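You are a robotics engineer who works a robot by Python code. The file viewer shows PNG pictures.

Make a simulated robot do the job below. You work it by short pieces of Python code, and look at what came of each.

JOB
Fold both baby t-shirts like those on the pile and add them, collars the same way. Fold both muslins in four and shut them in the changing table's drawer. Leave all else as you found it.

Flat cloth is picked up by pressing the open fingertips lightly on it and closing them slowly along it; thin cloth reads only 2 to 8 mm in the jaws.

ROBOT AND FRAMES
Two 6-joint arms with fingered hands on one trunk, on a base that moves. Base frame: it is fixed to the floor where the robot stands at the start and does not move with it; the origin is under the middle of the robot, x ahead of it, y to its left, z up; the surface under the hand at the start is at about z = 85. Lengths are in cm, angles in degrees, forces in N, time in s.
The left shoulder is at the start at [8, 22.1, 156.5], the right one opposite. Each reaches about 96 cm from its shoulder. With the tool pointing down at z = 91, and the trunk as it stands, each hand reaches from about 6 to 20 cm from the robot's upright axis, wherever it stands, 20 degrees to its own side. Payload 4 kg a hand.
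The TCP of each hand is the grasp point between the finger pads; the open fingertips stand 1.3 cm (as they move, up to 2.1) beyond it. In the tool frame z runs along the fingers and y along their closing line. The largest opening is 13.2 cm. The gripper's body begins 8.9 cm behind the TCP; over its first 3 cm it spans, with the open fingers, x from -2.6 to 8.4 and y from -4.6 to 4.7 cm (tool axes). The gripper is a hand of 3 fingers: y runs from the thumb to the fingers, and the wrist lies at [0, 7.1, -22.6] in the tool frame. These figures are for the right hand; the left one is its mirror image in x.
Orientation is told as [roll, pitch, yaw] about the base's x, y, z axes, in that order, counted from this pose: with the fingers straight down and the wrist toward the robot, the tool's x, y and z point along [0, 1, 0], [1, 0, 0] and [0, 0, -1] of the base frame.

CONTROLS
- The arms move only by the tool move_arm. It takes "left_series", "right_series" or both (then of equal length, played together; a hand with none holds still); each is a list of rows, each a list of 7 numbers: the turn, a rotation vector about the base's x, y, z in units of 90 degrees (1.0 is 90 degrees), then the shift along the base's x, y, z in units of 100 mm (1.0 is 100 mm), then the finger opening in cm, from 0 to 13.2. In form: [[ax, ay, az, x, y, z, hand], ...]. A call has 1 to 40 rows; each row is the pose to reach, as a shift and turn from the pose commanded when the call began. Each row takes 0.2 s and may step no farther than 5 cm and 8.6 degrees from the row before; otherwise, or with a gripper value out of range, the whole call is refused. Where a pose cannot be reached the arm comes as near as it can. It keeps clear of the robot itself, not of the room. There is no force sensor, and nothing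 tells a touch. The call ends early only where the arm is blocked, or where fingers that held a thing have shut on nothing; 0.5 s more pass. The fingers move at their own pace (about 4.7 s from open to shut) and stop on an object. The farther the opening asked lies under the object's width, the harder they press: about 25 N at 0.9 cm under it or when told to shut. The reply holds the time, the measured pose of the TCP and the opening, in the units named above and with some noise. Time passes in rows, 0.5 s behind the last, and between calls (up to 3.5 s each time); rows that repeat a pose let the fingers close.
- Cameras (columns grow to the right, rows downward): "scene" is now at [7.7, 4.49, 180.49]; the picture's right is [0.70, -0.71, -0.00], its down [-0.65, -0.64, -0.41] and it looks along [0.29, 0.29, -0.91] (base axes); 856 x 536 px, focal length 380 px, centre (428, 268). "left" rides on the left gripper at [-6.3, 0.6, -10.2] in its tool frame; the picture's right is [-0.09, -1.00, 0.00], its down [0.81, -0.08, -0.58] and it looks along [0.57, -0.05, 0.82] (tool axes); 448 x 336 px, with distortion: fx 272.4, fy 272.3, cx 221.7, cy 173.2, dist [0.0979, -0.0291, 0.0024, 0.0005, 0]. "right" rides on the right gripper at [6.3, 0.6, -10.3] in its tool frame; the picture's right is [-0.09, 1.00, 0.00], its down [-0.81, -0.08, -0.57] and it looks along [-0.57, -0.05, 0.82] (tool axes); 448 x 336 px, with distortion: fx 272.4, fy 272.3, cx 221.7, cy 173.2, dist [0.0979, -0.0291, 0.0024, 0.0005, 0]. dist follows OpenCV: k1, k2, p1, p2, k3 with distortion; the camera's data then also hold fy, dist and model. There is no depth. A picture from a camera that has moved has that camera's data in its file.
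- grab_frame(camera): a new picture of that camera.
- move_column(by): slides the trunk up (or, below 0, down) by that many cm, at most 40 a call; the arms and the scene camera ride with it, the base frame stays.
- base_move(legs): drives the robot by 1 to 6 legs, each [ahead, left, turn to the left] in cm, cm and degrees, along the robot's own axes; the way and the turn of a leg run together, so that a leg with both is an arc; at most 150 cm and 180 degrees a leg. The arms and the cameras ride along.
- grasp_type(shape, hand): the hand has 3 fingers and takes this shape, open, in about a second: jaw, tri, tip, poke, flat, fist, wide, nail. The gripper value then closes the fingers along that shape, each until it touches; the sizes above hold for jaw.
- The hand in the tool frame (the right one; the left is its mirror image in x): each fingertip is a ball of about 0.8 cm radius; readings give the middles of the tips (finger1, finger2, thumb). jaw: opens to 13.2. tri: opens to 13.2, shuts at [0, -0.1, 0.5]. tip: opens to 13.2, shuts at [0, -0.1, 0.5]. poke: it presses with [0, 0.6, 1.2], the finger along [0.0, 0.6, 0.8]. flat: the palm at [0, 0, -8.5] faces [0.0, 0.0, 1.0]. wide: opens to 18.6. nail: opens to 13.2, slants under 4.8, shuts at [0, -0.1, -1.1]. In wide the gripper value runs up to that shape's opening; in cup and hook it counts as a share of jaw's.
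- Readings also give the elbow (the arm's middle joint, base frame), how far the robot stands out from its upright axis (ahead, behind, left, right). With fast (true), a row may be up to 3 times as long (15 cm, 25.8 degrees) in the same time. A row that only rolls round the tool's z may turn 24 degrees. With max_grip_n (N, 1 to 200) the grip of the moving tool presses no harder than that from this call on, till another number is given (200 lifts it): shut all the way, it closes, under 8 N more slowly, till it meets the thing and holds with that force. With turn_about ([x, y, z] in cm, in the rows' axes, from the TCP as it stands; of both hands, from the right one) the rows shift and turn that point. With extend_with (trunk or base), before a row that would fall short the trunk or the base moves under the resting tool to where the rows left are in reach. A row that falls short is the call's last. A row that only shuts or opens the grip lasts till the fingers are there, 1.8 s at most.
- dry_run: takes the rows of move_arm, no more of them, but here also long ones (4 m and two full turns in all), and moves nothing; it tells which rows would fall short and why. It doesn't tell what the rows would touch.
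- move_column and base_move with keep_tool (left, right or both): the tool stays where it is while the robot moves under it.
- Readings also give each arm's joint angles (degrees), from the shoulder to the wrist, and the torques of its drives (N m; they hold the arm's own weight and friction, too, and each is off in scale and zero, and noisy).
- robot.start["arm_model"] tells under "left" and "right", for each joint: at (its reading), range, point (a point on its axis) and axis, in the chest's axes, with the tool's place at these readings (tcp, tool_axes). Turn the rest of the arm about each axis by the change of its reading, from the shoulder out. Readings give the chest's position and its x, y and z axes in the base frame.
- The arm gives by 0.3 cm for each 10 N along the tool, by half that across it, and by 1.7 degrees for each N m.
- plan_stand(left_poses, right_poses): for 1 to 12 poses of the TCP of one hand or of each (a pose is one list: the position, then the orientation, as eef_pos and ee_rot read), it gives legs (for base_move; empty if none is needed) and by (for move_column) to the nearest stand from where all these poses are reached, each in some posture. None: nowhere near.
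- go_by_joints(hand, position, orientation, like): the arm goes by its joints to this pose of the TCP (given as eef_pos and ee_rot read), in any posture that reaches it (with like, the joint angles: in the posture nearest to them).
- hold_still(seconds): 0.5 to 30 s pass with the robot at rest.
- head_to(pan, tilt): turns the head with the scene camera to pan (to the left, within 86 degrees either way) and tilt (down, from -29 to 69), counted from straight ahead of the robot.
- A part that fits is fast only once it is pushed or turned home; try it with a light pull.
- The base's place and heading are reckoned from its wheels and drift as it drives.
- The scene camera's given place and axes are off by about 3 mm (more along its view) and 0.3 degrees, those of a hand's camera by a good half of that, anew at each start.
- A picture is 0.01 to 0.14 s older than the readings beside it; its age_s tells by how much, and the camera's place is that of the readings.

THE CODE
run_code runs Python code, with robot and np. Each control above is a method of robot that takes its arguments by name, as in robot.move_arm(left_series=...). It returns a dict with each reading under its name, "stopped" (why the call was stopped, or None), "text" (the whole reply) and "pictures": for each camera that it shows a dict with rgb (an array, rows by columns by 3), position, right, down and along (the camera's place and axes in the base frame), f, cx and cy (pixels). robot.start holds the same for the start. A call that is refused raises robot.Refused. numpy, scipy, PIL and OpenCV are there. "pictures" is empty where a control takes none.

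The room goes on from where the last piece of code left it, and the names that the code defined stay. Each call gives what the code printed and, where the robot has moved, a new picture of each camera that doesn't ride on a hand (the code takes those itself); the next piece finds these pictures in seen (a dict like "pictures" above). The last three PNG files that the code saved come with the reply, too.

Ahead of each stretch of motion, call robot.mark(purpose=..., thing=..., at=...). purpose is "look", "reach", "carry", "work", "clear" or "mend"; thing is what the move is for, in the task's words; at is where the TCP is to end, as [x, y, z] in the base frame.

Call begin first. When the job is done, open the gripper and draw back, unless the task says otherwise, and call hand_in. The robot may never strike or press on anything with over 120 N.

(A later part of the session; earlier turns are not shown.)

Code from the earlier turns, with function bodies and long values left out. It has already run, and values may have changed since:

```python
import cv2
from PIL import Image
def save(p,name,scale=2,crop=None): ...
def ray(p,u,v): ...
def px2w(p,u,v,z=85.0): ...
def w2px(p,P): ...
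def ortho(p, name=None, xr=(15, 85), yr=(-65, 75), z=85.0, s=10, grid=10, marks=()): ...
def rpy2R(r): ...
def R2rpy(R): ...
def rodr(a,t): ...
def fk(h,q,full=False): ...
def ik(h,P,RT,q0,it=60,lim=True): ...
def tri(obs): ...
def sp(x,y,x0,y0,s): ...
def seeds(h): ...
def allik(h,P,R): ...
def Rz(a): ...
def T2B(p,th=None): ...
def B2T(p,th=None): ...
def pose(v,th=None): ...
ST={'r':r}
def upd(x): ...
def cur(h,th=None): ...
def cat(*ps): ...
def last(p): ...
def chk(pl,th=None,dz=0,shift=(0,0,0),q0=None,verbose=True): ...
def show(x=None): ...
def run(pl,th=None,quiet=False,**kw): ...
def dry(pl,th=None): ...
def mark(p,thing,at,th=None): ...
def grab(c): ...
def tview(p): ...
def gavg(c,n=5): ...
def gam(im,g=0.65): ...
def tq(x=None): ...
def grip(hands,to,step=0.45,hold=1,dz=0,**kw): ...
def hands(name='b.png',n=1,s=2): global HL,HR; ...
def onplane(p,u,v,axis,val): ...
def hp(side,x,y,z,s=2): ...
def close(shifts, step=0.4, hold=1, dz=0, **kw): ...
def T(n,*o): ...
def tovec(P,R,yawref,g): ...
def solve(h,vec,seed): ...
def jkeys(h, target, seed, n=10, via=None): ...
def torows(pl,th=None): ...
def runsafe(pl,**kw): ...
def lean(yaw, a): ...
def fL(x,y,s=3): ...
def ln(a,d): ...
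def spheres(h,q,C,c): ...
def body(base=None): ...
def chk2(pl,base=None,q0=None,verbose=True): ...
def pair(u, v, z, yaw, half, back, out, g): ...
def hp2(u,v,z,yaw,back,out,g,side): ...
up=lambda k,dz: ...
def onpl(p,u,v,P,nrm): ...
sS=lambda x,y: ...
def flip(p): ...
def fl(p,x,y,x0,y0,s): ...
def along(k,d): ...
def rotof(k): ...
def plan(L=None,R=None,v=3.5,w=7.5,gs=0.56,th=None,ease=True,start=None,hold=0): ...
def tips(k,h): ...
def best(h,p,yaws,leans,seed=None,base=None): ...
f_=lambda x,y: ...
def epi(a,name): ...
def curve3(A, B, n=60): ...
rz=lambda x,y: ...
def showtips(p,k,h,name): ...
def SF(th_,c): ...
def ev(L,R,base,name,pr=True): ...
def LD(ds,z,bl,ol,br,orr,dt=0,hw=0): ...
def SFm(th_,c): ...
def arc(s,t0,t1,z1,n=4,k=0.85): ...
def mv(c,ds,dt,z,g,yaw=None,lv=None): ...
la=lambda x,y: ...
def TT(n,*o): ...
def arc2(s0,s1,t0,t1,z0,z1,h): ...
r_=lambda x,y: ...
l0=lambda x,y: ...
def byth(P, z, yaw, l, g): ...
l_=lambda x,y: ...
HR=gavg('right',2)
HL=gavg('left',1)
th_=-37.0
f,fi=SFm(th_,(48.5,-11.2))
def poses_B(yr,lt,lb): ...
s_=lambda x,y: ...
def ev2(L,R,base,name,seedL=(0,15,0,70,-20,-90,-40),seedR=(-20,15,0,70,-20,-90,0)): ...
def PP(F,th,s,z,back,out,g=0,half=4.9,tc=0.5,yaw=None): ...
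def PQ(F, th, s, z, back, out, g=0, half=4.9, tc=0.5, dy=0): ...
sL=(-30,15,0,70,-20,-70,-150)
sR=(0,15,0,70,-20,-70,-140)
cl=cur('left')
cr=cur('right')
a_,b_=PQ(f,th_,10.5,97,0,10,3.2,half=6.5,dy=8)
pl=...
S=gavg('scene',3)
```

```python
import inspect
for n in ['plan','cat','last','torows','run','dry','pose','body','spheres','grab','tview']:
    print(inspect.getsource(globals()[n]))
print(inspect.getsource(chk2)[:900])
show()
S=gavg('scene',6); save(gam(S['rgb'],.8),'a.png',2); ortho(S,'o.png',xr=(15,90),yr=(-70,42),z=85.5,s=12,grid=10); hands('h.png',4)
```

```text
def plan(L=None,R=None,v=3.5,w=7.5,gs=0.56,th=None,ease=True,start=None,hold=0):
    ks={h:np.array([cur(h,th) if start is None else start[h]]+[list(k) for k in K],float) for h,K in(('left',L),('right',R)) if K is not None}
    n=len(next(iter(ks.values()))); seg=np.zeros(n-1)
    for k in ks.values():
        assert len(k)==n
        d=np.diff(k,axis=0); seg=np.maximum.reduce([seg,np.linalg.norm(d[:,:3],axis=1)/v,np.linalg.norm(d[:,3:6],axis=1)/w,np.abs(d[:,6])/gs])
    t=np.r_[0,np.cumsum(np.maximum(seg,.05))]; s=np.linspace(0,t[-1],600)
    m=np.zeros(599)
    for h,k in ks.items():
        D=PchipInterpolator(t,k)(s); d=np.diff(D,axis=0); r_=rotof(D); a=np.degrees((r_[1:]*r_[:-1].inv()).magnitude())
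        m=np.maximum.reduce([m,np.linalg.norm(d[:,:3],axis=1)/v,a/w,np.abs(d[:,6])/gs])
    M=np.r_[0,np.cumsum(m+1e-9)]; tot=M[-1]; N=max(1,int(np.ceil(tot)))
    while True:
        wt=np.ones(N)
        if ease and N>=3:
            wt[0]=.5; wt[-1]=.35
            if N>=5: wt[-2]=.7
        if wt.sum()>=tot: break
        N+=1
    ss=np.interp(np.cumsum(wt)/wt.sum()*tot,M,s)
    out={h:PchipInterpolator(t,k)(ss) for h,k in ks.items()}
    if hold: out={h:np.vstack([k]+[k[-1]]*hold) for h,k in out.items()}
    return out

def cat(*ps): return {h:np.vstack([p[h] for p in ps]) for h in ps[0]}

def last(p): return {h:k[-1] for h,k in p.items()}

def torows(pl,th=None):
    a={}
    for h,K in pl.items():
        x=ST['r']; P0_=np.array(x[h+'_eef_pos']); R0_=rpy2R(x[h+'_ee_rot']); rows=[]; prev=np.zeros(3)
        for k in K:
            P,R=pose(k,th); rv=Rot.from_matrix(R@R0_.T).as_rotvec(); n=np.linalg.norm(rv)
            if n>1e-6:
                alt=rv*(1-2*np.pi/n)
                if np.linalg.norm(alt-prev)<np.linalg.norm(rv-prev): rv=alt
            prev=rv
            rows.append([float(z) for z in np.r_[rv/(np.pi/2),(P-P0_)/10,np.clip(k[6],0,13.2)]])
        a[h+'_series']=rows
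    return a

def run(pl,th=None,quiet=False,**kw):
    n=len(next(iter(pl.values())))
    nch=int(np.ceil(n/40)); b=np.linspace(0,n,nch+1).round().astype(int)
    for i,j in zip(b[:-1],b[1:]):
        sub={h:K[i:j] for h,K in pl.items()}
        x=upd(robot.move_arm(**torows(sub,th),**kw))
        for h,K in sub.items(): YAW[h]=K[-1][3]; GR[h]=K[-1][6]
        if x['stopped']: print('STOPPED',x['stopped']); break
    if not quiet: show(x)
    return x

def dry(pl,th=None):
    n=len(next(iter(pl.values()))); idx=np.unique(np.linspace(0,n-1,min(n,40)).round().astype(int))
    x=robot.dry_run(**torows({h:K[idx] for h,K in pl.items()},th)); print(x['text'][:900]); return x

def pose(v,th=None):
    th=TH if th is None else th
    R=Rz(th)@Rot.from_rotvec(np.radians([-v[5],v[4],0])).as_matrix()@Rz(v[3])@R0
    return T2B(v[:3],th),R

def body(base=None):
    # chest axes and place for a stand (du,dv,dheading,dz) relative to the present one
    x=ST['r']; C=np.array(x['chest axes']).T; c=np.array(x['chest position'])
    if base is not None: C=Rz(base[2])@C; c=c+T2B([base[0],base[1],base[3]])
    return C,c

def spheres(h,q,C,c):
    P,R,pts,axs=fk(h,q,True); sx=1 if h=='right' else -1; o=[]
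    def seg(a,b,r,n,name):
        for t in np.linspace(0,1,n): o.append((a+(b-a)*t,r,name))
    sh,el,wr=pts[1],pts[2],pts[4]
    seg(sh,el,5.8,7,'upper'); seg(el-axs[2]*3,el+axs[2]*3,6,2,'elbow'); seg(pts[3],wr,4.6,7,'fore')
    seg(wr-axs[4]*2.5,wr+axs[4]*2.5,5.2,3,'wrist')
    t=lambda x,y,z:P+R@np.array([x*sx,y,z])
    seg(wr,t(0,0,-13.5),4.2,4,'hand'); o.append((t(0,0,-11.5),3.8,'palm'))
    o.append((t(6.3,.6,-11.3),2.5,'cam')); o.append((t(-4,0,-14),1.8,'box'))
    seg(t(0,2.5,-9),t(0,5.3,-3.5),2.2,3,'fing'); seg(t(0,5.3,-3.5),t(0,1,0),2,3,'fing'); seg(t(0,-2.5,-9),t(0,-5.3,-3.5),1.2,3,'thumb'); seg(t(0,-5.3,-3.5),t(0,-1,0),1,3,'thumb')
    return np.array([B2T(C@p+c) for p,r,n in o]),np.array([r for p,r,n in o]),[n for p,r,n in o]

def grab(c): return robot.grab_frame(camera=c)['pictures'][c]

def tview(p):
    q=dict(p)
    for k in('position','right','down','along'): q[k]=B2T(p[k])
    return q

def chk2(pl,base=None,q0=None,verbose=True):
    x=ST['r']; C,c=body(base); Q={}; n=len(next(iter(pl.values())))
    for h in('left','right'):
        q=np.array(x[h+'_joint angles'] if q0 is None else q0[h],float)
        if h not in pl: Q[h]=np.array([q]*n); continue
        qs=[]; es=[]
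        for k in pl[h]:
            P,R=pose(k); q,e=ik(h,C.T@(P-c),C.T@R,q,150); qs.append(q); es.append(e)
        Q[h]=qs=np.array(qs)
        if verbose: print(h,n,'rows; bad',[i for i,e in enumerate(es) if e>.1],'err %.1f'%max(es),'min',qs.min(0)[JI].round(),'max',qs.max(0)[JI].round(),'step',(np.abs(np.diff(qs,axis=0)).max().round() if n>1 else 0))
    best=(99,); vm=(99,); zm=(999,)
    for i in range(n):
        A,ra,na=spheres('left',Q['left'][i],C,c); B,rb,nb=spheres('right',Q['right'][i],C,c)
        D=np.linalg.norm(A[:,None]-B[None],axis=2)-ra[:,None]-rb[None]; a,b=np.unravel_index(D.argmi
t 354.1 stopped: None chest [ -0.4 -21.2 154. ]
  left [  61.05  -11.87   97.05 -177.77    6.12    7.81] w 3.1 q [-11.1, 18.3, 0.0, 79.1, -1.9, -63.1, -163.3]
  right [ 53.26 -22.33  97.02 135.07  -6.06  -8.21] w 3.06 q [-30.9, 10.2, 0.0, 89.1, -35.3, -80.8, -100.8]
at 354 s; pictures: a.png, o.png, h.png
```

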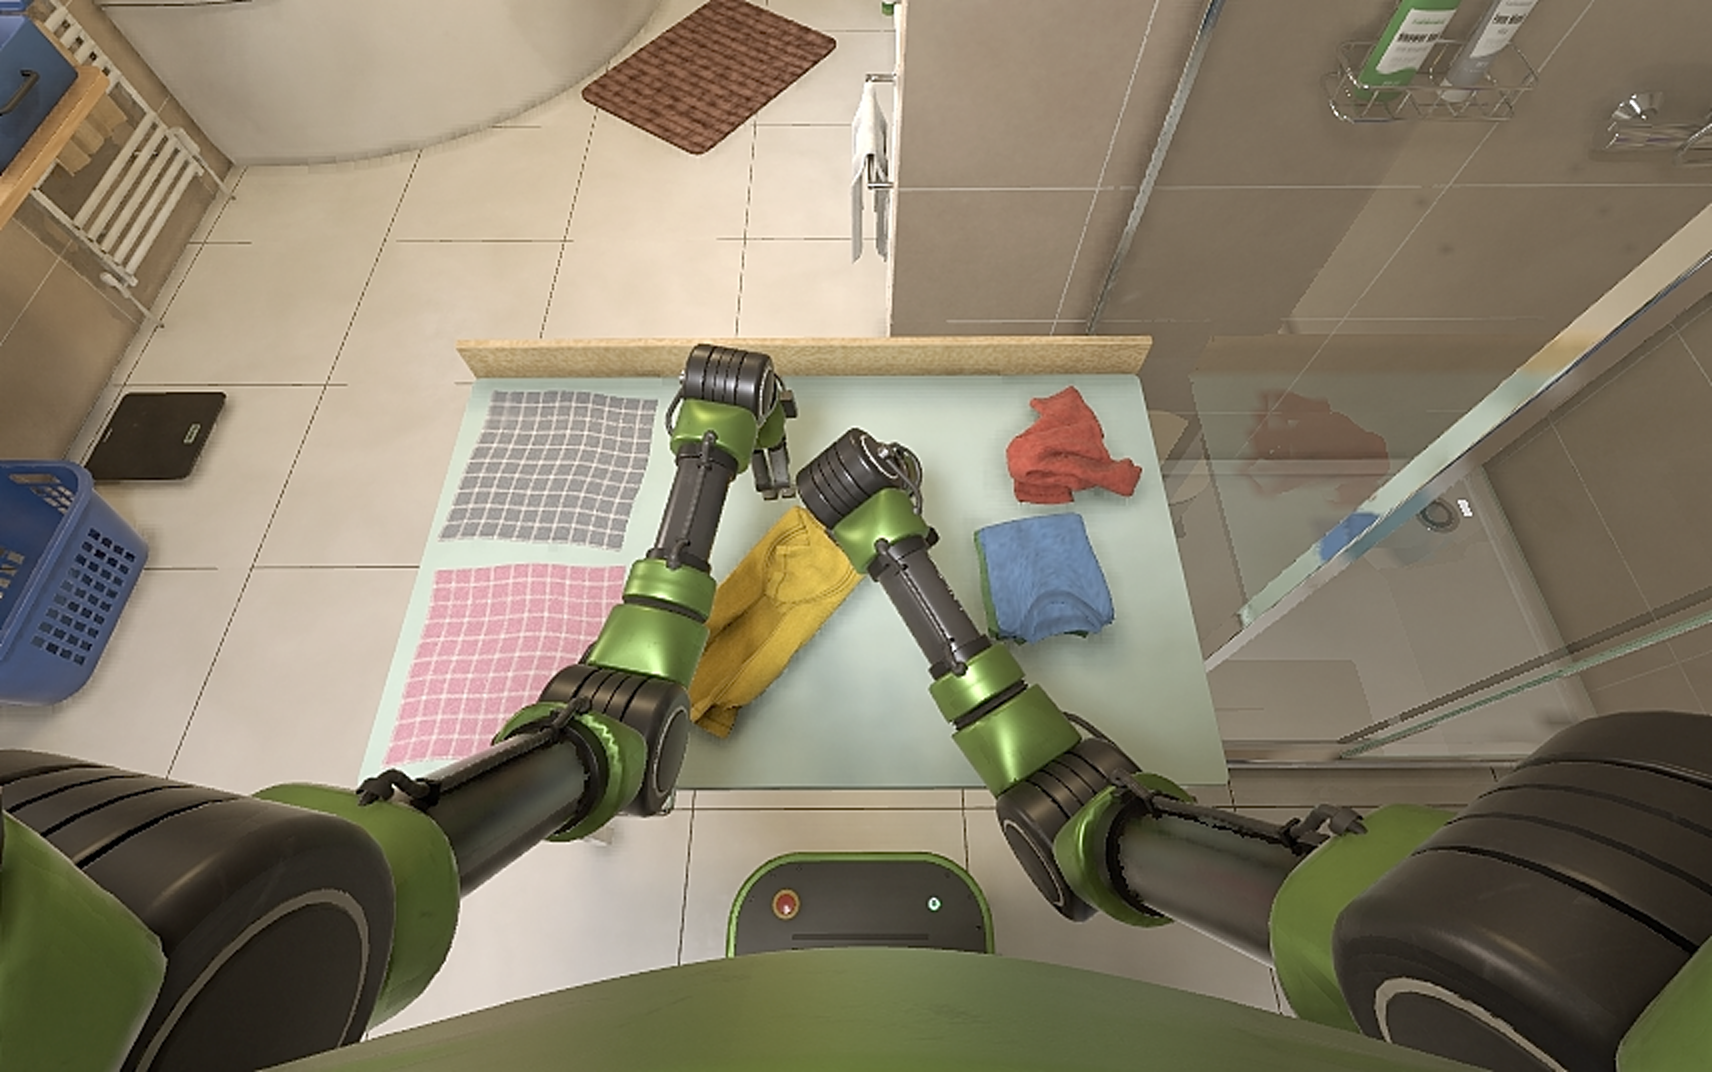

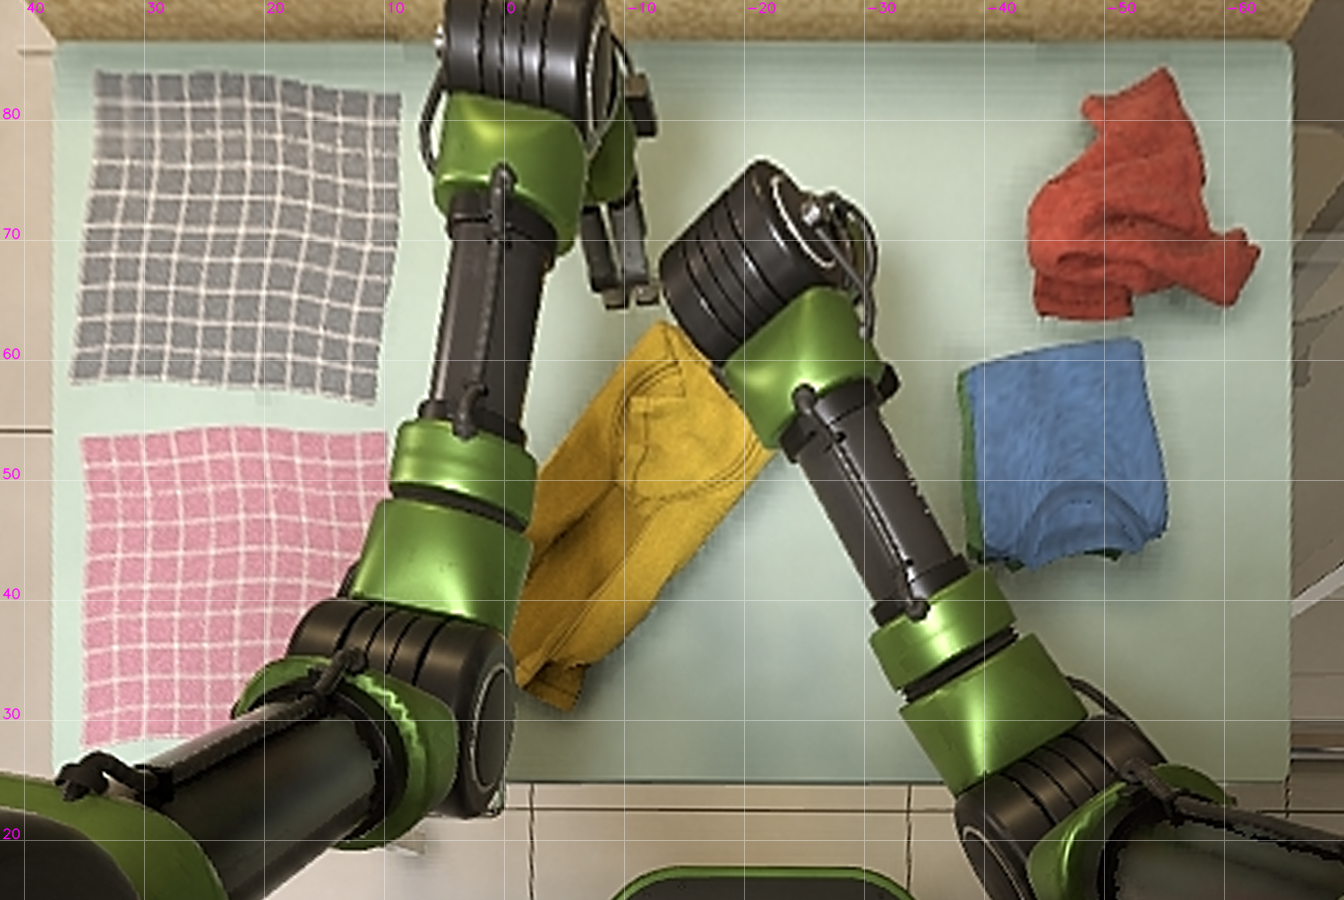

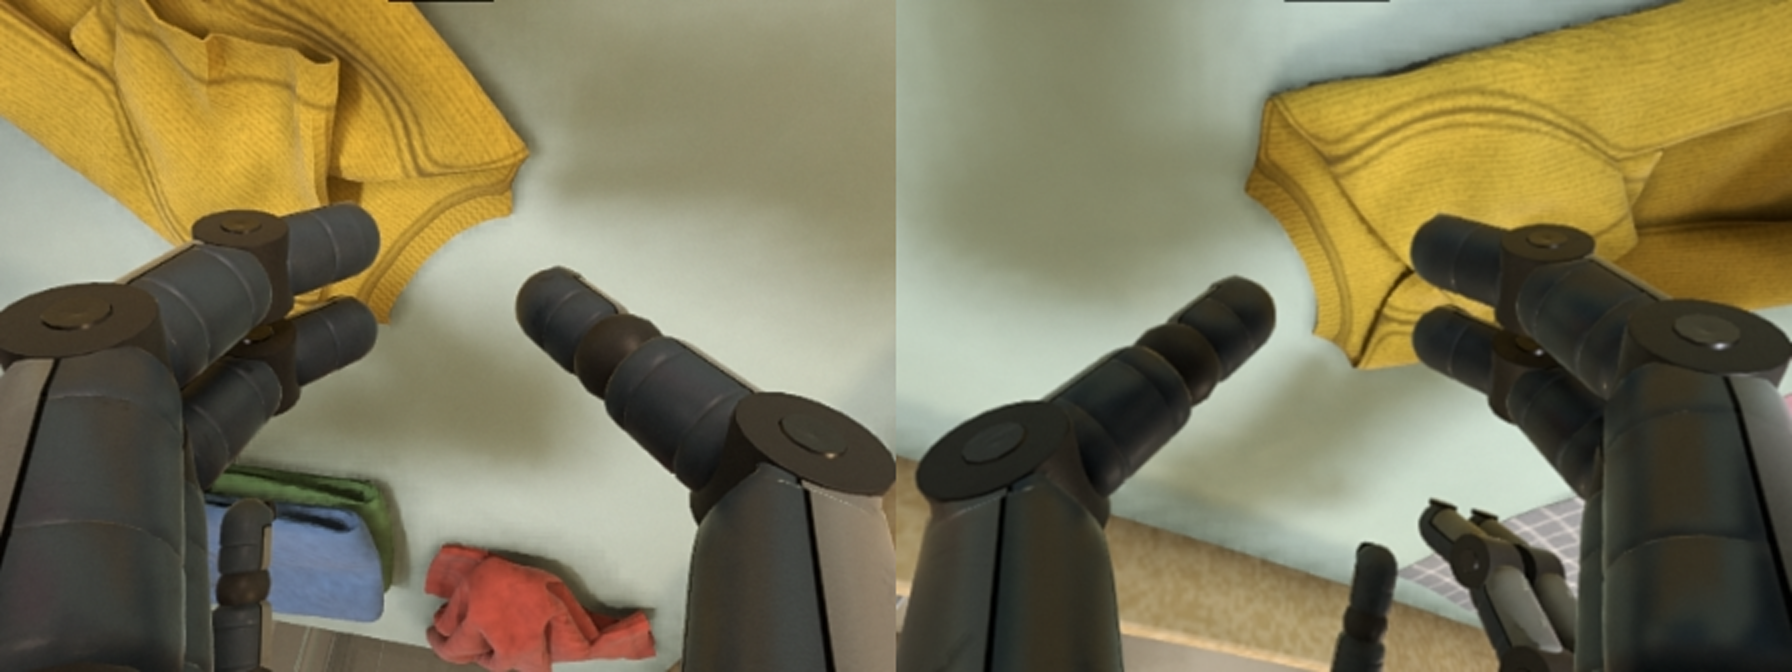

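```python
print(th_, f(0,0), sL, sR)
ks=[(11,86.5,0),(7,94,0),(-3,99,0),(-13,95,0),(-17,89.5,0),(-18,86.6,0)]
K=[PQ(f,th_,s,z,b,10) for s,z,b in ks]
L=[k[0] for k in K]; R=[k[1] for k in K]
for base in [(-1,32,-9,-6),(-1,32,-9,-3),(-1,32,-9,0),(-3,30,-15,-4),(-3,26,-15,-4),(-4,24,-20,-4)]:
    ev2(L,R,base,str(base),sL,sR)
print('mixed')
L2=[PP(f,th_,s,z,b,13)[0] for s,z,b in ks]; R2=[PQ(f,th_,s,z,b,13)[1] for s,z,b in ks]
for base in [(0,0,0,0),(0,10,0,0),(0,20,0,0)]:
    ev2(L2,R2,base,str(base),(0,15,0,70,-20,-90,-90),sR)
```

```text
-37.0 [ 48.5 -11.2] (-30, 15, 0, 70, -20, -70, -150) (0, 15, 0, 70, -20, -70, -140)
(-1, 32, -9, -6) errL [6.1, 2.2, 1.1, 1.1, 1.5, 1.8] errR [0.0, 0.0, 0.0, 0.0, 0.0, 0.0]
    gap [(2.9, 'wri', 'wri'), (2.7, 'wri', 'wri'), (2.8, 'wri', 'wri'), (3.2, 'box', 'box'), (3.2, 'box', 'box'), (3.2, 'box', 'box')]
    j6 [-25. -54. -70. -67. -58. -53.] [-52. -66. -78. -75. -69. -66.] j7 [-172. -172. -172. -172. -172. -172.] [-145. -146. -140. -125. -113. -108.]
(-1, 32, -9, -3) errL [4.4, 2.6, 1.4, 1.4, 1.8, 2.1] errR [0.0, 0.0, 0.0, 0.0, 0.0, 0.0]
    gap [(2.9, 'wri', 'wri'), (2.7, 'wri', 'wri'), (2.8, 'wri', 'wri'), (3.2, 'box', 'box'), (3.2, 'box', 'box'), (3.3, 'box', 'box')]
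    j6 [-18. -49. -66. -62. -53. -48.] [-47. -61. -73. -70. -65. -62.] j7 [-172. -172. -172. -172. -172. -172.] [-144. -145. -139. -122. -110. -105.]
(-1, 32, -9, 0) errL [5.4, 3.1, 1.6, 1.7, 2.2, 2.6] errR [0.0, 0.0, 0.0, 0.0, 0.0, 0.0]
    gap [(3.2, 'wri', 'wri'), (2.8, 'wri', 'wri'), (2.9, 'wri', 'wri'), (3.2, 'box', 'box'), (3.3, 'box', 'box'), (3.3, 'box', 'box')]
    j6 [-15. -43. -61. -57. -48. -43.] [-41. -56. -68. -65. -61. -58.] j7 [-172. -172. -172. -172. -172. -172.] [-142. -143. -137. -120. -107. -101.]
(-3, 30, -15, -4) errL [7.2, 3.5, 2.5, 3.0, 3.9, 4.4] errR [0.0, 0.0, 0.0, 0.0, 0.0, 0.0]
    gap [(3.0, 'fin', 'fin'), (2.8, 'wri', 'wri'), (2.9, 'wri', 'wri'), (3.3, 'box', 'box'), (3.4, 'box', 'box'), (3.4, 'box', 'box')]
    j6 [-29. -53. -69. -65. -56. -51.] [-47. -62. -75. -74. -68. -65.] j7 [-172. -172. -172. -172. -172. -172.] [-138. -141. -136. -122. -111. -107.]
(-3, 26, -15, -4) errL [7.7, 4.9, 4.1, 5.3, 6.9, 7.8] errR [0.0, 0.0, 0.0, 0.0, 0.0, 0.0]
    gap [(2.9, 'fin', 'fin'), (3.1, 'wri', 'wri'), (3.2, 'wri', 'wri'), (3.5, 'box', 'box'), (3.1, 'fin', 'fin'), (2.9, 'fin', 'fin')]
    j6 [-37. -56. -70. -66. -57. -53.] [-49. -64. -77. -77. -72. -69.] j7 [-172. -172. -172. -172. -172. -172.] [-133. -135. -131. -116. -105. -101.]
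(-4, 24, -20, -4) errL [8.3, 6.0, 5.3, 7.2, 9.4, 10.5] errR [0.0, 0.0, 0.0, 0.0, 0.0, 0.0]
    gap [(2.8, 'fin', 'fin'), (3.3, 'wri', 'wri'), (3.4, 'wri', 'wri'), (3.0, 'fin', 'fin'), (2.6, 'fin', 'fin'), (2.4, 'fin', 'fin')]
    j6 [-41. -59. -72. -67. -59. -55.] [-47. -63. -77. -77. -73. -70.] j7 [-172. -172. -172. -172. -172. -172.] [-128. -132. -128. -115. -105. -101.]
mixed
(0, 0, 0, 0) errL [5.6, 0.3, 13.6, 11.0, 5.3, 2.5] errR [0.0, 0.0, 0.0, 0.0, 0.0, 0.0]
    gap [(0.8, 'cam', 'box'), (1.7, 'cam', 'box'), (-1.4, 'for', 'wri'), (-3.4, 'for', 'wri'), (-3.8, 'for', 'wri'), (-3.5, 'for', 'wri')]
    j6 [ -98. -115. -115. -115. -115. -115.] [-58. -72. -87. -91. -87. -84.] j7 [-27. -31. -43. -51. -51. -50.] [-94. -99. -94. -79. -69. -64.]
(0, 10, 0, 0) errL [7.9, 1.1, 14.0, 13.3, 7.6, 4.6] errR [0.0, 0.0, 0.0, 0.0, 0.0, 0.0]
    gap [(2.0, 'cam', 'wri'), (1.0, 'cam', 'box'), (2.7, 'for', 'wri'), (1.6, 'for', 'wri'), (1.6, 'for', 'wri'), (2.0, 'for', 'wri')]
    j6 [-105. -113. -115. -115. -115. -115.] [-52. -66. -81. -86. -84. -81.] j7 [-20. -21. -27. -33. -34. -34.] [-107. -111. -103.  -86.  -75.  -70.]
(0, 20, 0, 0) errL [11.1, 4.1, 11.0, 12.7, 7.6, 4.6] errR [0.0, 0.0, 0.0, 0.0, 0.0, 0.0]
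    gap [(1.1, 'cam', 'wri'), (1.8, 'cam', 'box'), (3.9, 'cam', 'box'), (4.4, 'cam', 'box'), (3.3, 'cam', 'box'), (2.6, 'cam', 'box')]
    j6 [-105. -113. -115. -115. -115. -115.] [-46. -60. -73. -77. -75. -73.] j7 [-13. -13. -13. -15. -17. -18.] [-124. -126. -116.  -95.  -82.  -77.]
at 354 s; pictures: none, as the robot has not moved
```

```python
for dy in (5,10):
  for base in [(0,33,-6,-7),(0,33,0,-7),(0,28,0,-7),(0,24,0,-7),(0,33,0,-3)]:
    K=[PQ(f,th_,s,z,b,8,dy=dy) for s,z,b in ks]
    L=[k[0] for k in K]; R=[k[1] for k in K]
    ev2(L,R,base,str((dy,base)),sL,sR)
x=ST['r']; print(x['text'])
```

```text
(5, (0, 33, -6, -7)) errL [0.3, 0.0, 0.0, 0.0, 0.0, 0.0] errR [0.0, 0.0, 0.0, 0.0, 0.0, 0.0]
    gap [(-0.1, 'wri', 'wri'), (-0.2, 'wri', 'wri'), (-0.1, 'wri', 'wri'), (0.5, 'wri', 'wri'), (1.0, 'wri', 'wri'), (1.2, 'wri', 'wri')]
    j6 [-27. -55. -72. -70. -61. -56.] [-57. -71. -83. -80. -75. -72.] j7 [-170. -169. -168. -166. -166. -165.] [-141. -143. -138. -122. -109. -104.]
(5, (0, 33, 0, -7)) errL [2.3, 0.0, 0.0, 0.0, 0.0, 0.0] errR [0.0, 0.0, 0.0, 0.0, 0.0, 0.0]
    gap [(0.1, 'wri', 'wri'), (-0.2, 'wri', 'wri'), (-0.1, 'wri', 'wri'), (0.5, 'wri', 'wri'), (1.0, 'wri', 'wri'), (1.3, 'wri', 'wri')]
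    j6 [-20. -52. -70. -69. -61. -56.] [-58. -71. -82. -79. -74. -72.] j7 [-171. -170. -169. -168. -167. -167.] [-143. -144. -139. -121. -108. -102.]
(5, (0, 28, 0, -7)) errL [2.2, 0.8, 0.4, 0.6, 0.9, 1.1] errR [0.0, 0.0, 0.0, 0.0, 0.0, 0.0]
    gap [(0.1, 'wri', 'wri'), (0.0, 'wri', 'wri'), (0.2, 'wri', 'wri'), (0.9, 'wri', 'wri'), (1.5, 'wri', 'wri'), (1.7, 'wri', 'wri')]
    j6 [-30. -56. -73. -70. -61. -56.] [-60. -73. -85. -86. -82. -80.] j7 [-172. -172. -172. -172. -172. -172.] [-136. -137. -131. -112.  -99.  -94.]
(5, (0, 24, 0, -7)) errL [3.4, 2.2, 1.9, 2.6, 3.5, 4.0] errR [0.0, 0.0, 0.0, 0.0, 0.0, 0.0]
    gap [(0.4, 'wri', 'wri'), (0.2, 'wri', 'wri'), (0.4, 'wri', 'wri'), (1.2, 'wri', 'wri'), (1.8, 'wri', 'wri'), (2.1, 'wri', 'wri')]
    j6 [-39. -59. -74. -71. -62. -57.] [-62. -75. -88. -91. -88. -86.] j7 [-172. -172. -172. -172. -172. -172.] [-130. -132. -125. -107.  -94.  -89.]
(5, (0, 33, 0, -3)) errL [4.3, 0.0, 0.0, 0.0, 0.0, 0.0] errR [0.0, 0.0, 0.0, 0.0, 0.0, 0.0]
    gap [(0.9, 'wri', 'wri'), (-0.2, 'wri', 'wri'), (-0.0, 'wri', 'wri'), (0.6, 'wri', 'wri'), (1.2, 'wri', 'wri'), (1.4, 'wri', 'wri')]
    j6 [-17. -44. -64. -63. -54. -49.] [-51. -65. -75. -73. -69. -67.] j7 [-171. -170. -169. -168. -167. -167.] [-141. -142. -136. -118. -104.  -98.]
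(10, (0, 33, -6, -7)) errL [0.4, 0.0, 0.0, 0.0, 0.0, 0.0] errR [0.0, 0.0, 0.0, 0.0, 0.0, 0.0]
    gap [(-1.3, 'wri', 'wri'), (-1.4, 'wri', 'wri'), (-1.2, 'wri', 'wri'), (-0.7, 'wri', 'wri'), (-0.2, 'wri', 'wri'), (-0.0, 'wri', 'wri')]
    j6 [-22. -56. -73. -71. -62. -57.] [-59. -73. -85. -84. -79. -76.] j7 [-158. -162. -162. -161. -159. -158.] [-135. -138. -133. -118. -105. -100.]
(10, (0, 33, 0, -7)) errL [2.4, 0.0, 0.0, 0.0, 0.0, 0.0] errR [0.0, 0.0, 0.0, 0.0, 0.0, 0.0]
    gap [(-1.0, 'wri', 'wri'), (-1.4, 'wri', 'wri'), (-1.3, 'wri', 'wri'), (-0.7, 'wri', 'wri'), (-0.1, 'wri', 'wri'), (0.1, 'wri', 'wri')]
    j6 [-21. -52. -71. -70. -62. -57.] [-60. -73. -85. -83. -78. -76.] j7 [-160. -163. -163. -162. -161. -160.] [-137. -139. -134. -117. -103.  -98.]
(10, (0, 28, 0, -7)) errL [0.0, 0.0, 0.0, 0.0, 0.0, 0.0] errR [0.0, 0.0, 0.0, 0.0, 0.0, 0.0]
    gap [(-1.1, 'wri', 'wri'), (-1.2, 'wri', 'wri'), (-1.0, 'wri', 'wri'), (-0.3, 'wri', 'wri'), (0.3, 'wri', 'wri'), (0.5, 'wri', 'wri')]
    j6 [-31. -57. -73. -71. -62. -57.] [-62. -76. -88. -89. -86. -84.] j7 [-167. -167. -167. -168. -168. -168.] [-130. -132. -127. -108.  -95.  -90.]
(10, (0, 24, 0, -7)) errL [0.1, 0.0, 0.0, 0.3, 0.9, 1.2] errR [0.0, 0.0, 0.0, 0.0, 0.0, 0.0]
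    gap [(-0.9, 'wri', 'wri'), (-1.0, 'wri', 'wri'), (-0.8, 'wri', 'wri'), (-0.0, 'wri', 'wri'), (0.6, 'wri', 'wri'), (0.8, 'wri', 'wri')]
    j6 [-39. -59. -75. -71. -62. -57.] [-65. -78. -92. -94. -92. -89.] j7 [-172. -171. -171. -172. -172. -172.] [-124. -127. -121. -103.  -90.  -85.]
(10, (0, 33, 0, -3)) errL [4.4, 0.0, 0.0, 0.0, 0.0, 0.0] errR [0.0, 0.0, 0.0, 0.0, 0.0, 0.0]
    gap [(-0.1, 'wri', 'wri'), (-1.3, 'wri', 'wri'), (-1.2, 'wri', 'wri'), (-0.5, 'wri', 'wri'), (0.0, 'wri', 'wri'), (0.2, 'wri', 'wri')]
    j6 [-18. -44. -65. -63. -55. -50.] [-53. -67. -78. -77. -73. -71.] j7 [-161. -162. -163. -161. -160. -159.] [-134. -137. -131. -113.  -99.  -94.]
time_s: 354.1
left_eef_pos: [61.32, 10.37, 97.05]
left_ee_rot: [7.6, -6.4, -157.6]
left_grip_width: 3.1
left_shape: jaw
left_fingertips: [[-1.18, 2.26, 0.47], [1.1, 2.32, 0.53], [0.01, -2.43, 0.43]]
left_joint angles: [-11.1, 18.3, 0.0, 79.1, -1.9, -63.1, -163.3]
left_joint torques: [1.04, 13.4, 0.31, 10.29, -0.05, 0.44, 0.06]
left_elbow: [21.8, 5.8, 119.6]
right_eef_pos: [57.71, -2.16, 97.02]
right_ee_rot: [-10.1, -1.5, 155.8]
right_grip_width: 3.06
right_shape: jaw
right_fingertips: [[1.28, 2.34, 0.49], [-1.15, 2.41, 0.51], [-0.01, -2.47, 0.44]]
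right_joint angles: [-30.9, 10.2, 0.0, 89.1, -35.3, -80.8, -100.8]
right_joint torques: [-0.61, 12.3, -0.14, 8.46, -0.55, 0.19, 0.07]
right_elbow: [28.41, -30.0, 117.7]
left joints allow a turn about the tool's z of: [0.0, -140.0]
right joints allow a turn about the tool's z of: [60.0, -60.0]
trunk travel left (down, up): [-79.3, 4.7]
robot x, y, heading: [6.61, -20.34, 20.3]
stands out: [69.0, 29.0, 30.0, 32.0]
chest position: [7.05, -19.98, 153.96]
chest axes: [[0.9382, 0.346, -0.0025], [-0.346, 0.9382, -0.0002], [0.0022, 0.0011, 1.0]]
head pan, tilt: [-0.1, 62.0]
at 354 s; pictures: none, as the robot has not moved
```

```python
mark('reach','yellow t-shirt',[*f(11,0.5),90])
x=upd(robot.move_column(by=-7,keep_tool='both')); show(x)
x=upd(robot.base_move(legs=[[-1.5,32,-6]],keep_tool='both')); show(x); print(x['robot x, y, heading'])
S=gavg('scene',6); save(gam(S['rgb'],.8),'a.png',2); ortho(S,'o.png',xr=(15,90),yr=(-70,42),z=85.5,s=12,grid=10); hands('h.png',4)
```

```text
t 355.7 stopped: None chest [ -0.4 -21.2 147. ]
  left [  61.07  -11.91   97.07 -177.77    6.12    7.81] w 3.13 q [-11.1, 19.6, 0.0, 89.0, -1.8, -74.2, -163.6]
  right [ 53.28 -22.36  97.02 135.07  -6.06  -8.21] w 3.06 q [-30.9, 11.8, 0.0, 98.8, -34.7, -90.0, -107.3]
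t 362.8 stopped: None chest [ -0.1   9.8 147. ]
  left [  61.21  -12.21   96.97 -177.37    6.17    7.76] w 3.13 q [-35.2, 40.7, 0.0, 54.2, -19.5, -66.3, -130.4]
  right [ 53.48 -22.75  96.93 135.66  -5.98  -8.42] w 3.06 q [5.6, 6.8, 0.0, 105.2, -13.4, -74.5, -144.2]
[-3.89, 9.32, 14.5]
at 363 s; pictures: scene, a.png, o.png, h.png
```

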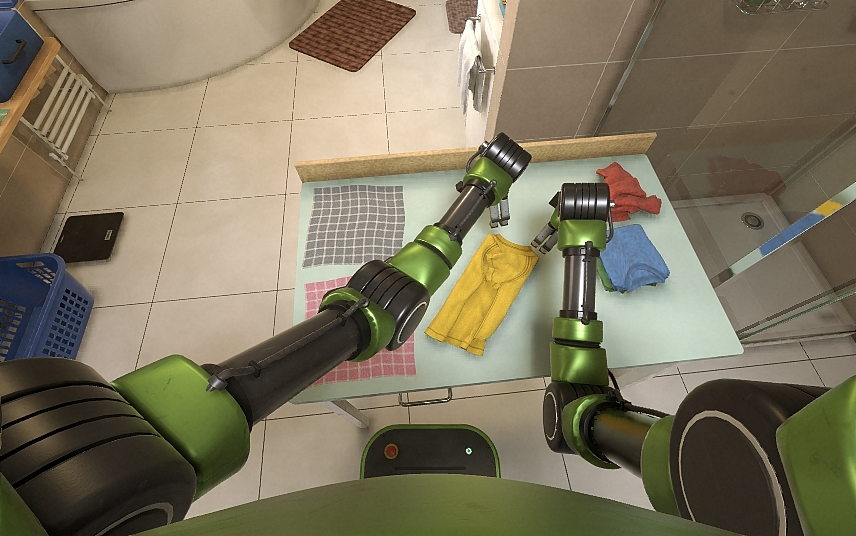

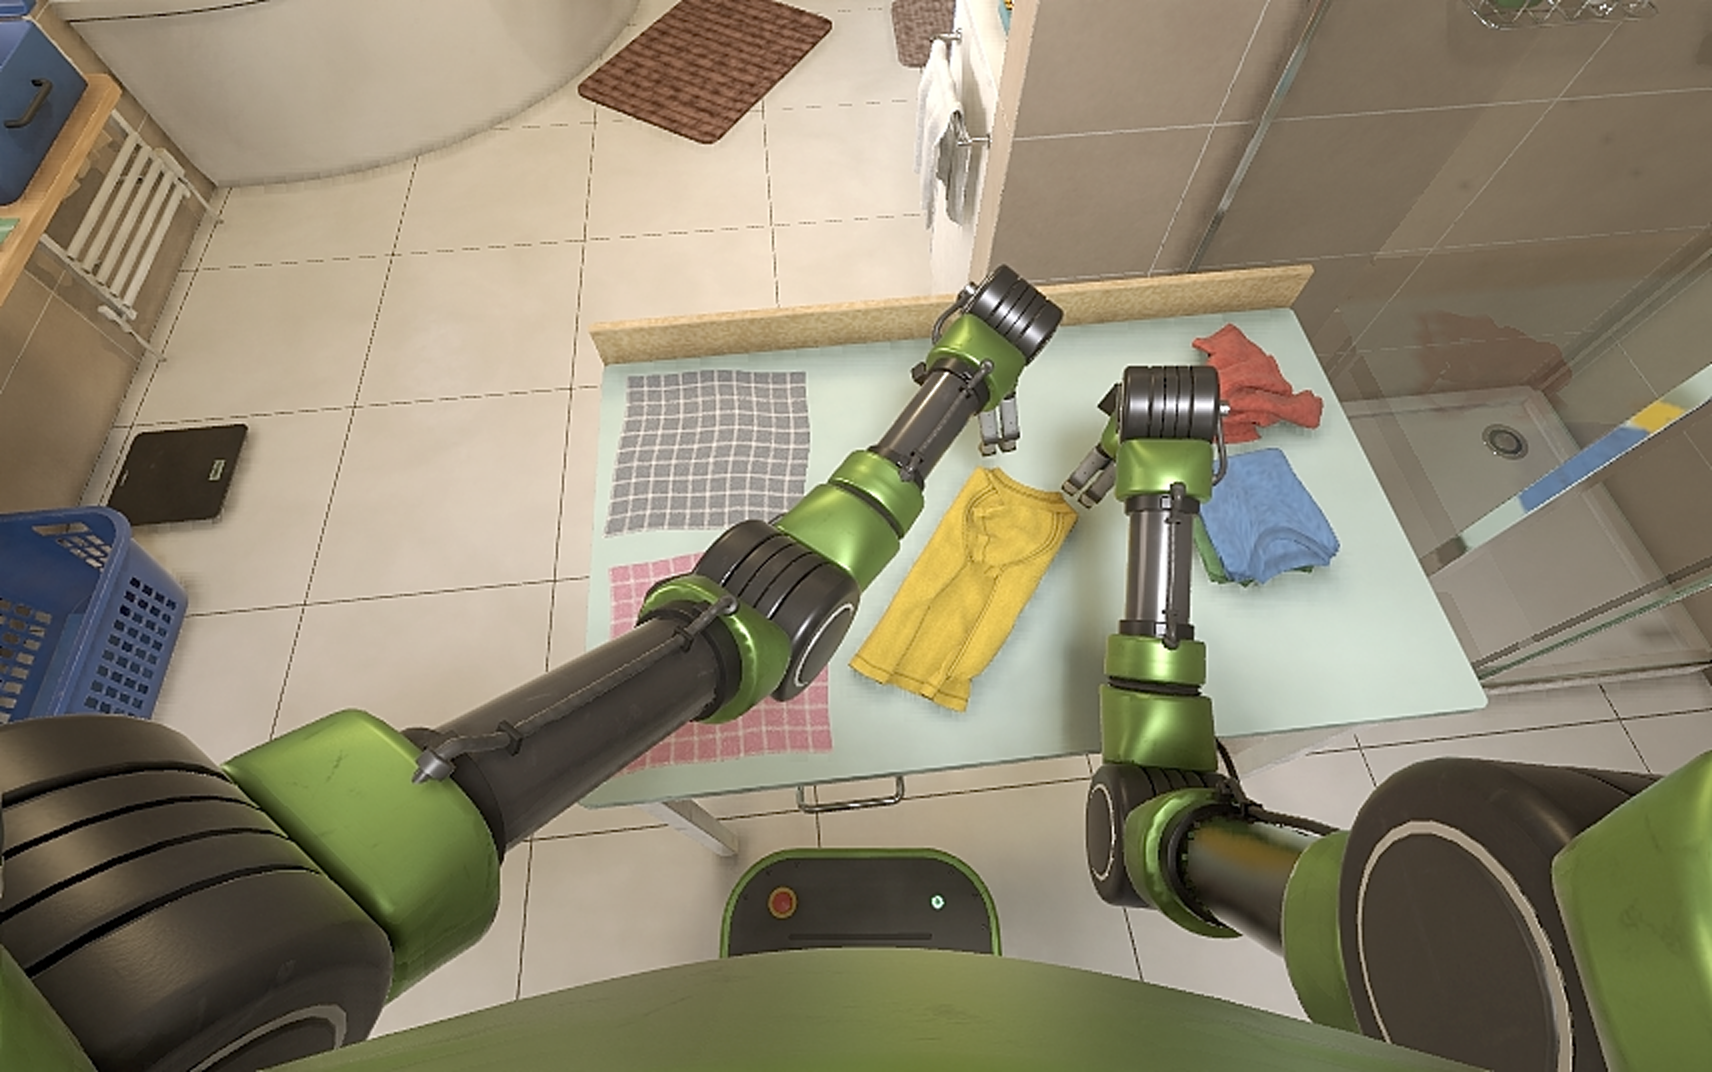

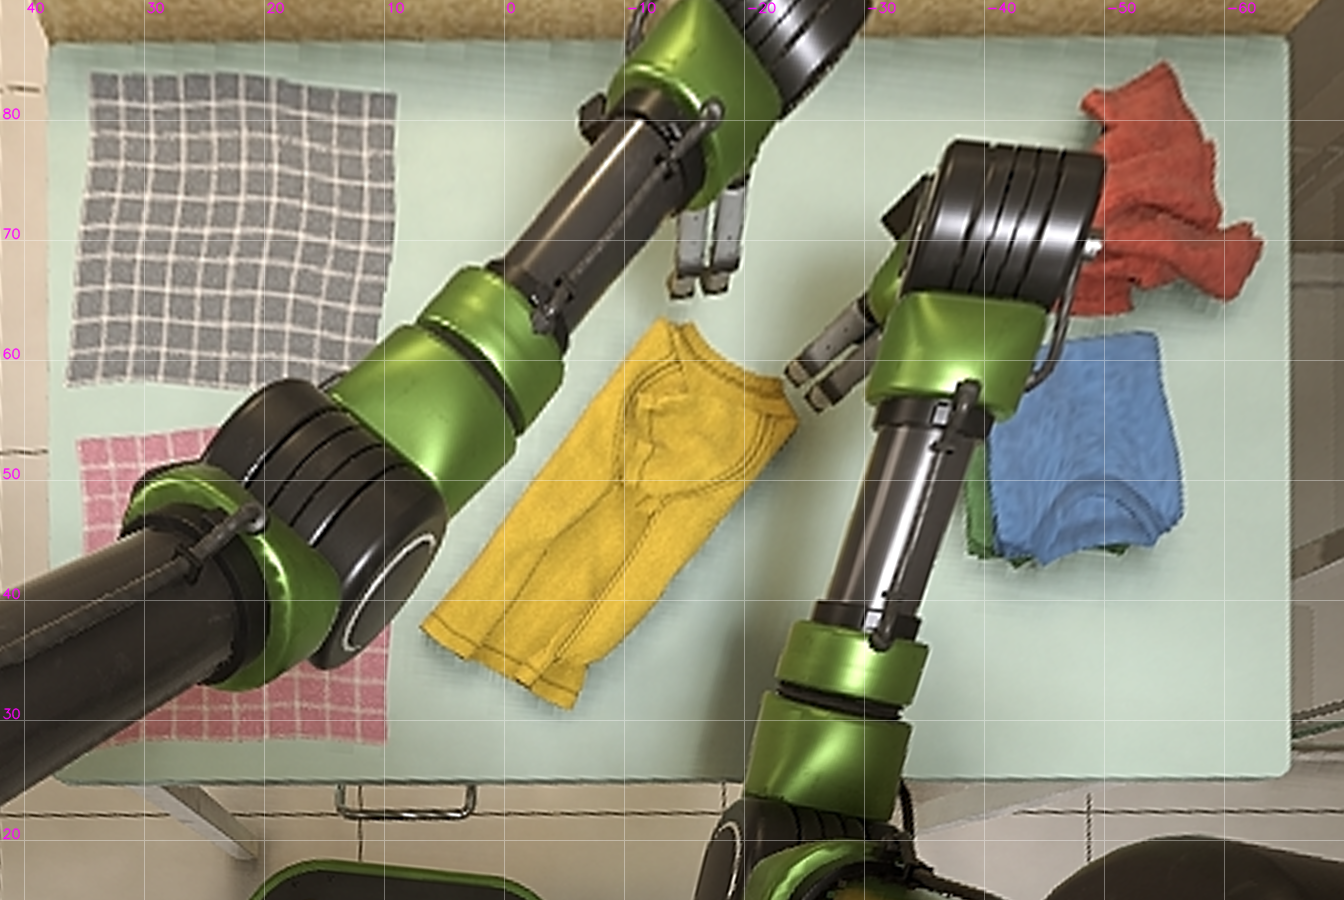

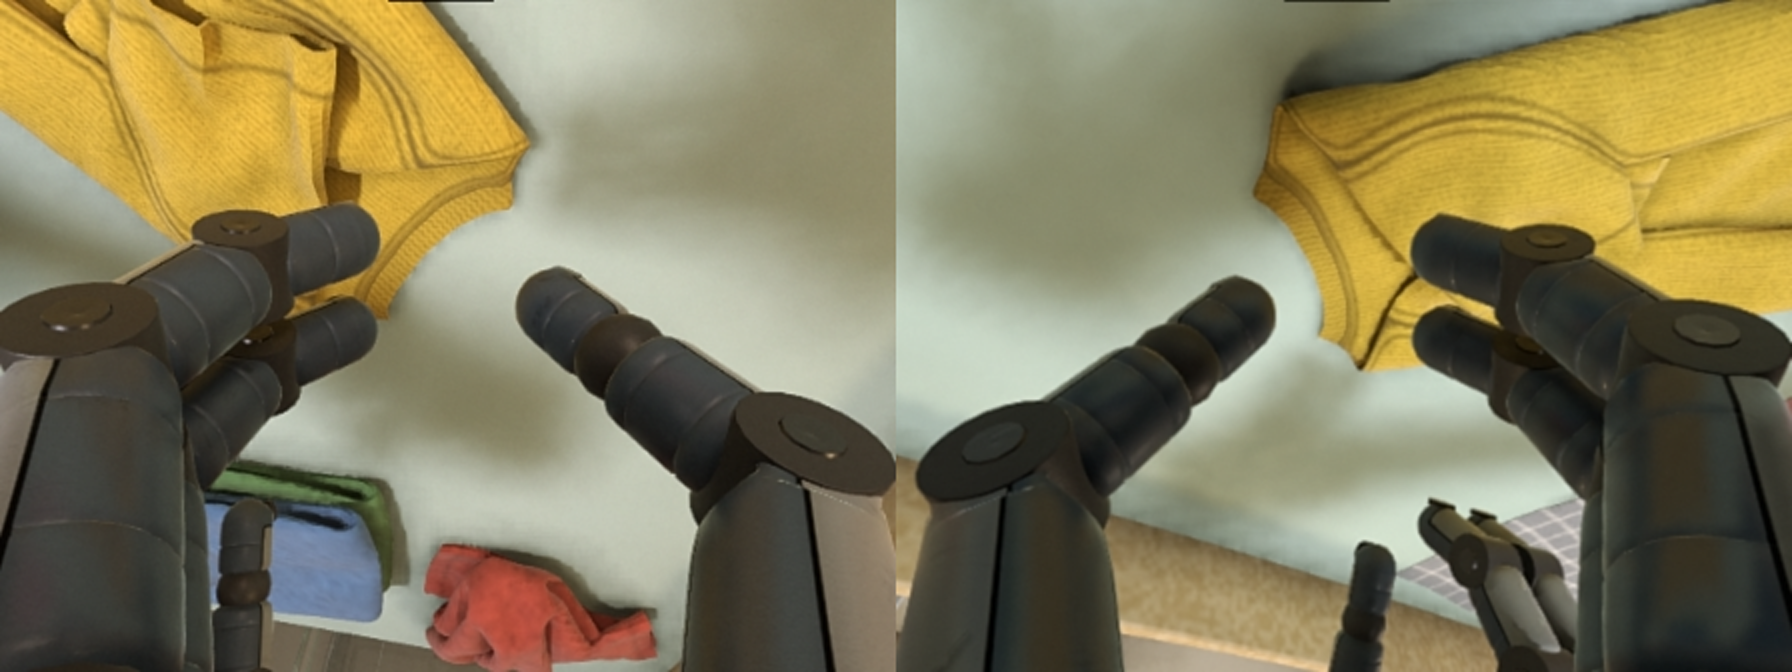

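```python
def sview(p,F,name,sr=(-24,18),tr=(-14,14),z=85.5,k=28,g=.8):
    ss=sr[1]-(np.arange(int((sr[1]-sr[0])*k))+.5)/k; tt=tr[1]-(np.arange(int((tr[1]-tr[0])*k))+.5)/k
    SS,TT_=np.meshgrid(ss,tt,indexing='ij'); o=np.array(F(0,0)); a=np.array(F(1,0))-o; l=np.array(F(0,1))-o
    P=np.concatenate([o+SS[...,None]*a+TT_[...,None]*l,np.full(SS.shape+(1,),z)],-1)
    uv=w2px(p,P).astype(np.float32); im=gam(cv2.remap(p['rgb'],uv[...,0],uv[...,1],cv2.INTER_CUBIC),g); ov=im.copy()
    for s in range(int(np.ceil(sr[0]/5))*5,int(sr[1])+1,5):
        r=int((sr[1]-s)*k); cv2.line(ov,(0,r),(im.shape[1],r),(255,255,255),1)
    for t in range(int(np.ceil(tr[0]/5))*5,int(tr[1])+1,5):
        c=int((tr[1]-t)*k); cv2.line(ov,(c,0),(c,im.shape[0]),(255,255,255),1)
    im=cv2.addWeighted(im,.7,ov,.3,0)
    for s in range(int(np.ceil(sr[0]/5))*5,int(sr[1])+1,5): cv2.putText(im,str(s),(2,int((sr[1]-s)*k)-2),0,.5,(255,0,255),1,cv2.LINE_AA)
    for t in range(int(np.ceil(tr[0]/5))*5,int(tr[1])+1,5): cv2.putText(im,str(t),(int((tr[1]-t)*k)+2,14),0,.5,(255,0,255),1,cv2.LINE_AA)
    if name: Image.fromarray(im).save(name)
    return im
S=gavg('scene',10)
save(np.hstack([sview(S,f,None,k=24),sview(HL,f,None,k=24),sview(HR,f,None,k=24)]),'s.png',1)
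save(gam(S['rgb'],.9),'a.png',7,crop=(410,220,560,370))
TT('right shoulder',(HL,*sp(530,146,0,0,2)),(HR,*sp(1281-896,103,0,0,2)))
TT('right collar',(HL,*sp(513,206,0,0,2)),(HR,*sp(1255-896,192,0,0,2)))
TT('left collar',(HL,*sp(389,318,0,0,2)),(HR,*sp(1321-896,337,0,0,2)))
print(fi(hp('r',1362,371,85.6)))
```

```text
right shoulder [ 63.3 -20.3  64.3] st [17.3  1.7] 9.5
right collar [ 63.5 -20.3  75.3] st [17.4  1.8] 2.3
left collar [ 59.1 -18.5  90.3] st [12.8  0.6] 1.9
[12.4  8.1]
at 363 s; pictures: a.png
```

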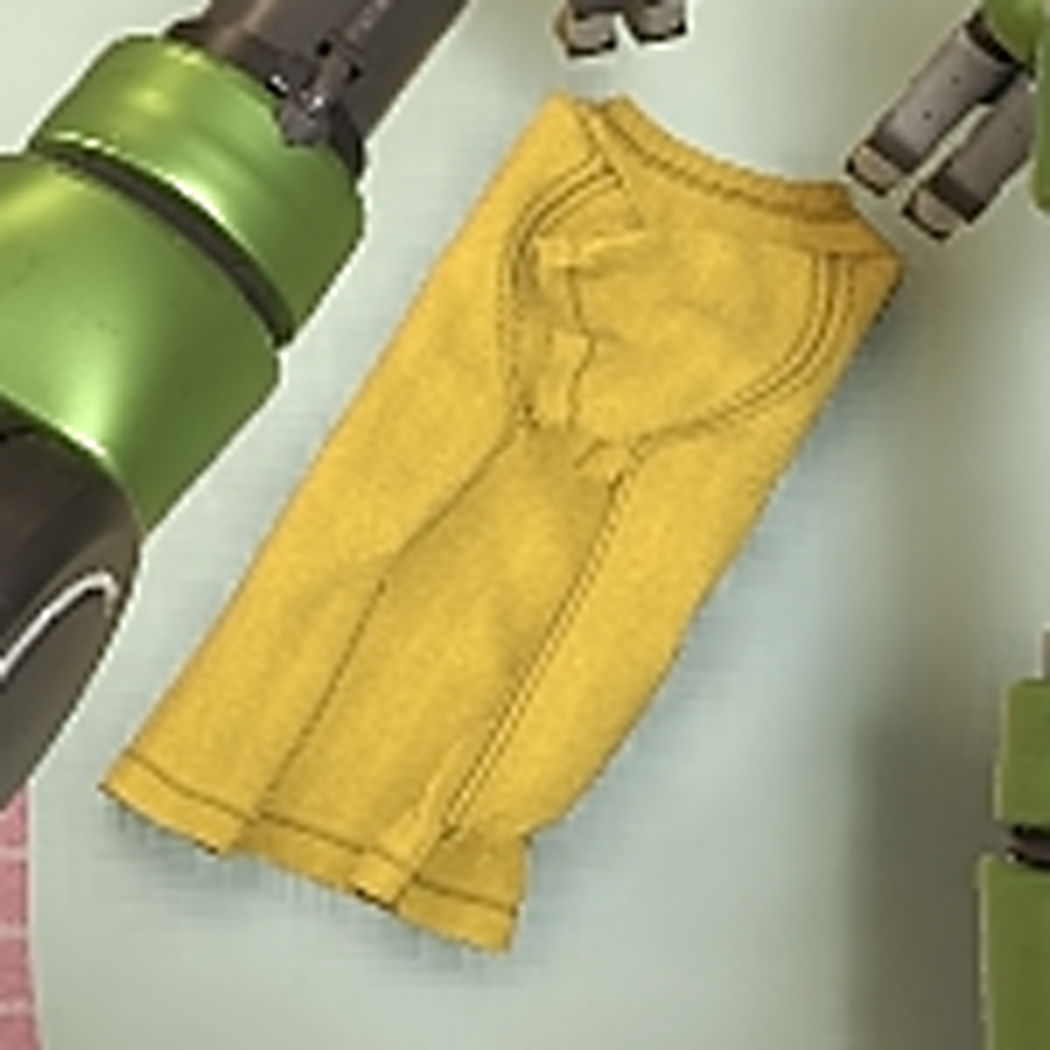

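```python
print('L shoulder',fi(hp('l',530,146,85.5)),'L collar',fi(hp('l',513,206,85.4)),fi(hp('r',1321,337,85.4)))
print('R shoulder',fi(hp('r',1281,103,85.5)),'R collar',fi(hp('r',1255,192,85.4)),fi(hp('l',389,318,85.4)))
for n,(x_,y_) in dict(Lsh=(555,93),Lcol=(620,98),Rcol=(845,185),Rsh=(902,262),Lhem=(100,788),Rhem=(505,950),dent=(525,838),fl=(395,905)).items():
    print(n,fi(px2w(S,*sp(x_,y_,410,220,7),85.5)))
im=np.hstack([sview(S,f,None,k=20),sview(HL,f,None,k=20),sview(HR,f,None,k=20)]); Image.fromarray(im).save('b.png')
```

```text
L shoulder [12.6  7.6] L collar [14.   5.5] [14.   5.2]
R shoulder [12.6 -6.7] R collar [14.6 -3.5] [14.5 -3.2]
Lsh [13.1  7.5]
Lcol [14.2  5.3]
Rcol [15.1 -3.7]
Rsh [13.1 -6.8]
Lhem [-19.6   8. ]
Rhem [-17.4  -6.1]
dent [-13.7  -4.9]
fl [-18.   -2.3]
at 363 s; pictures: b.png
```

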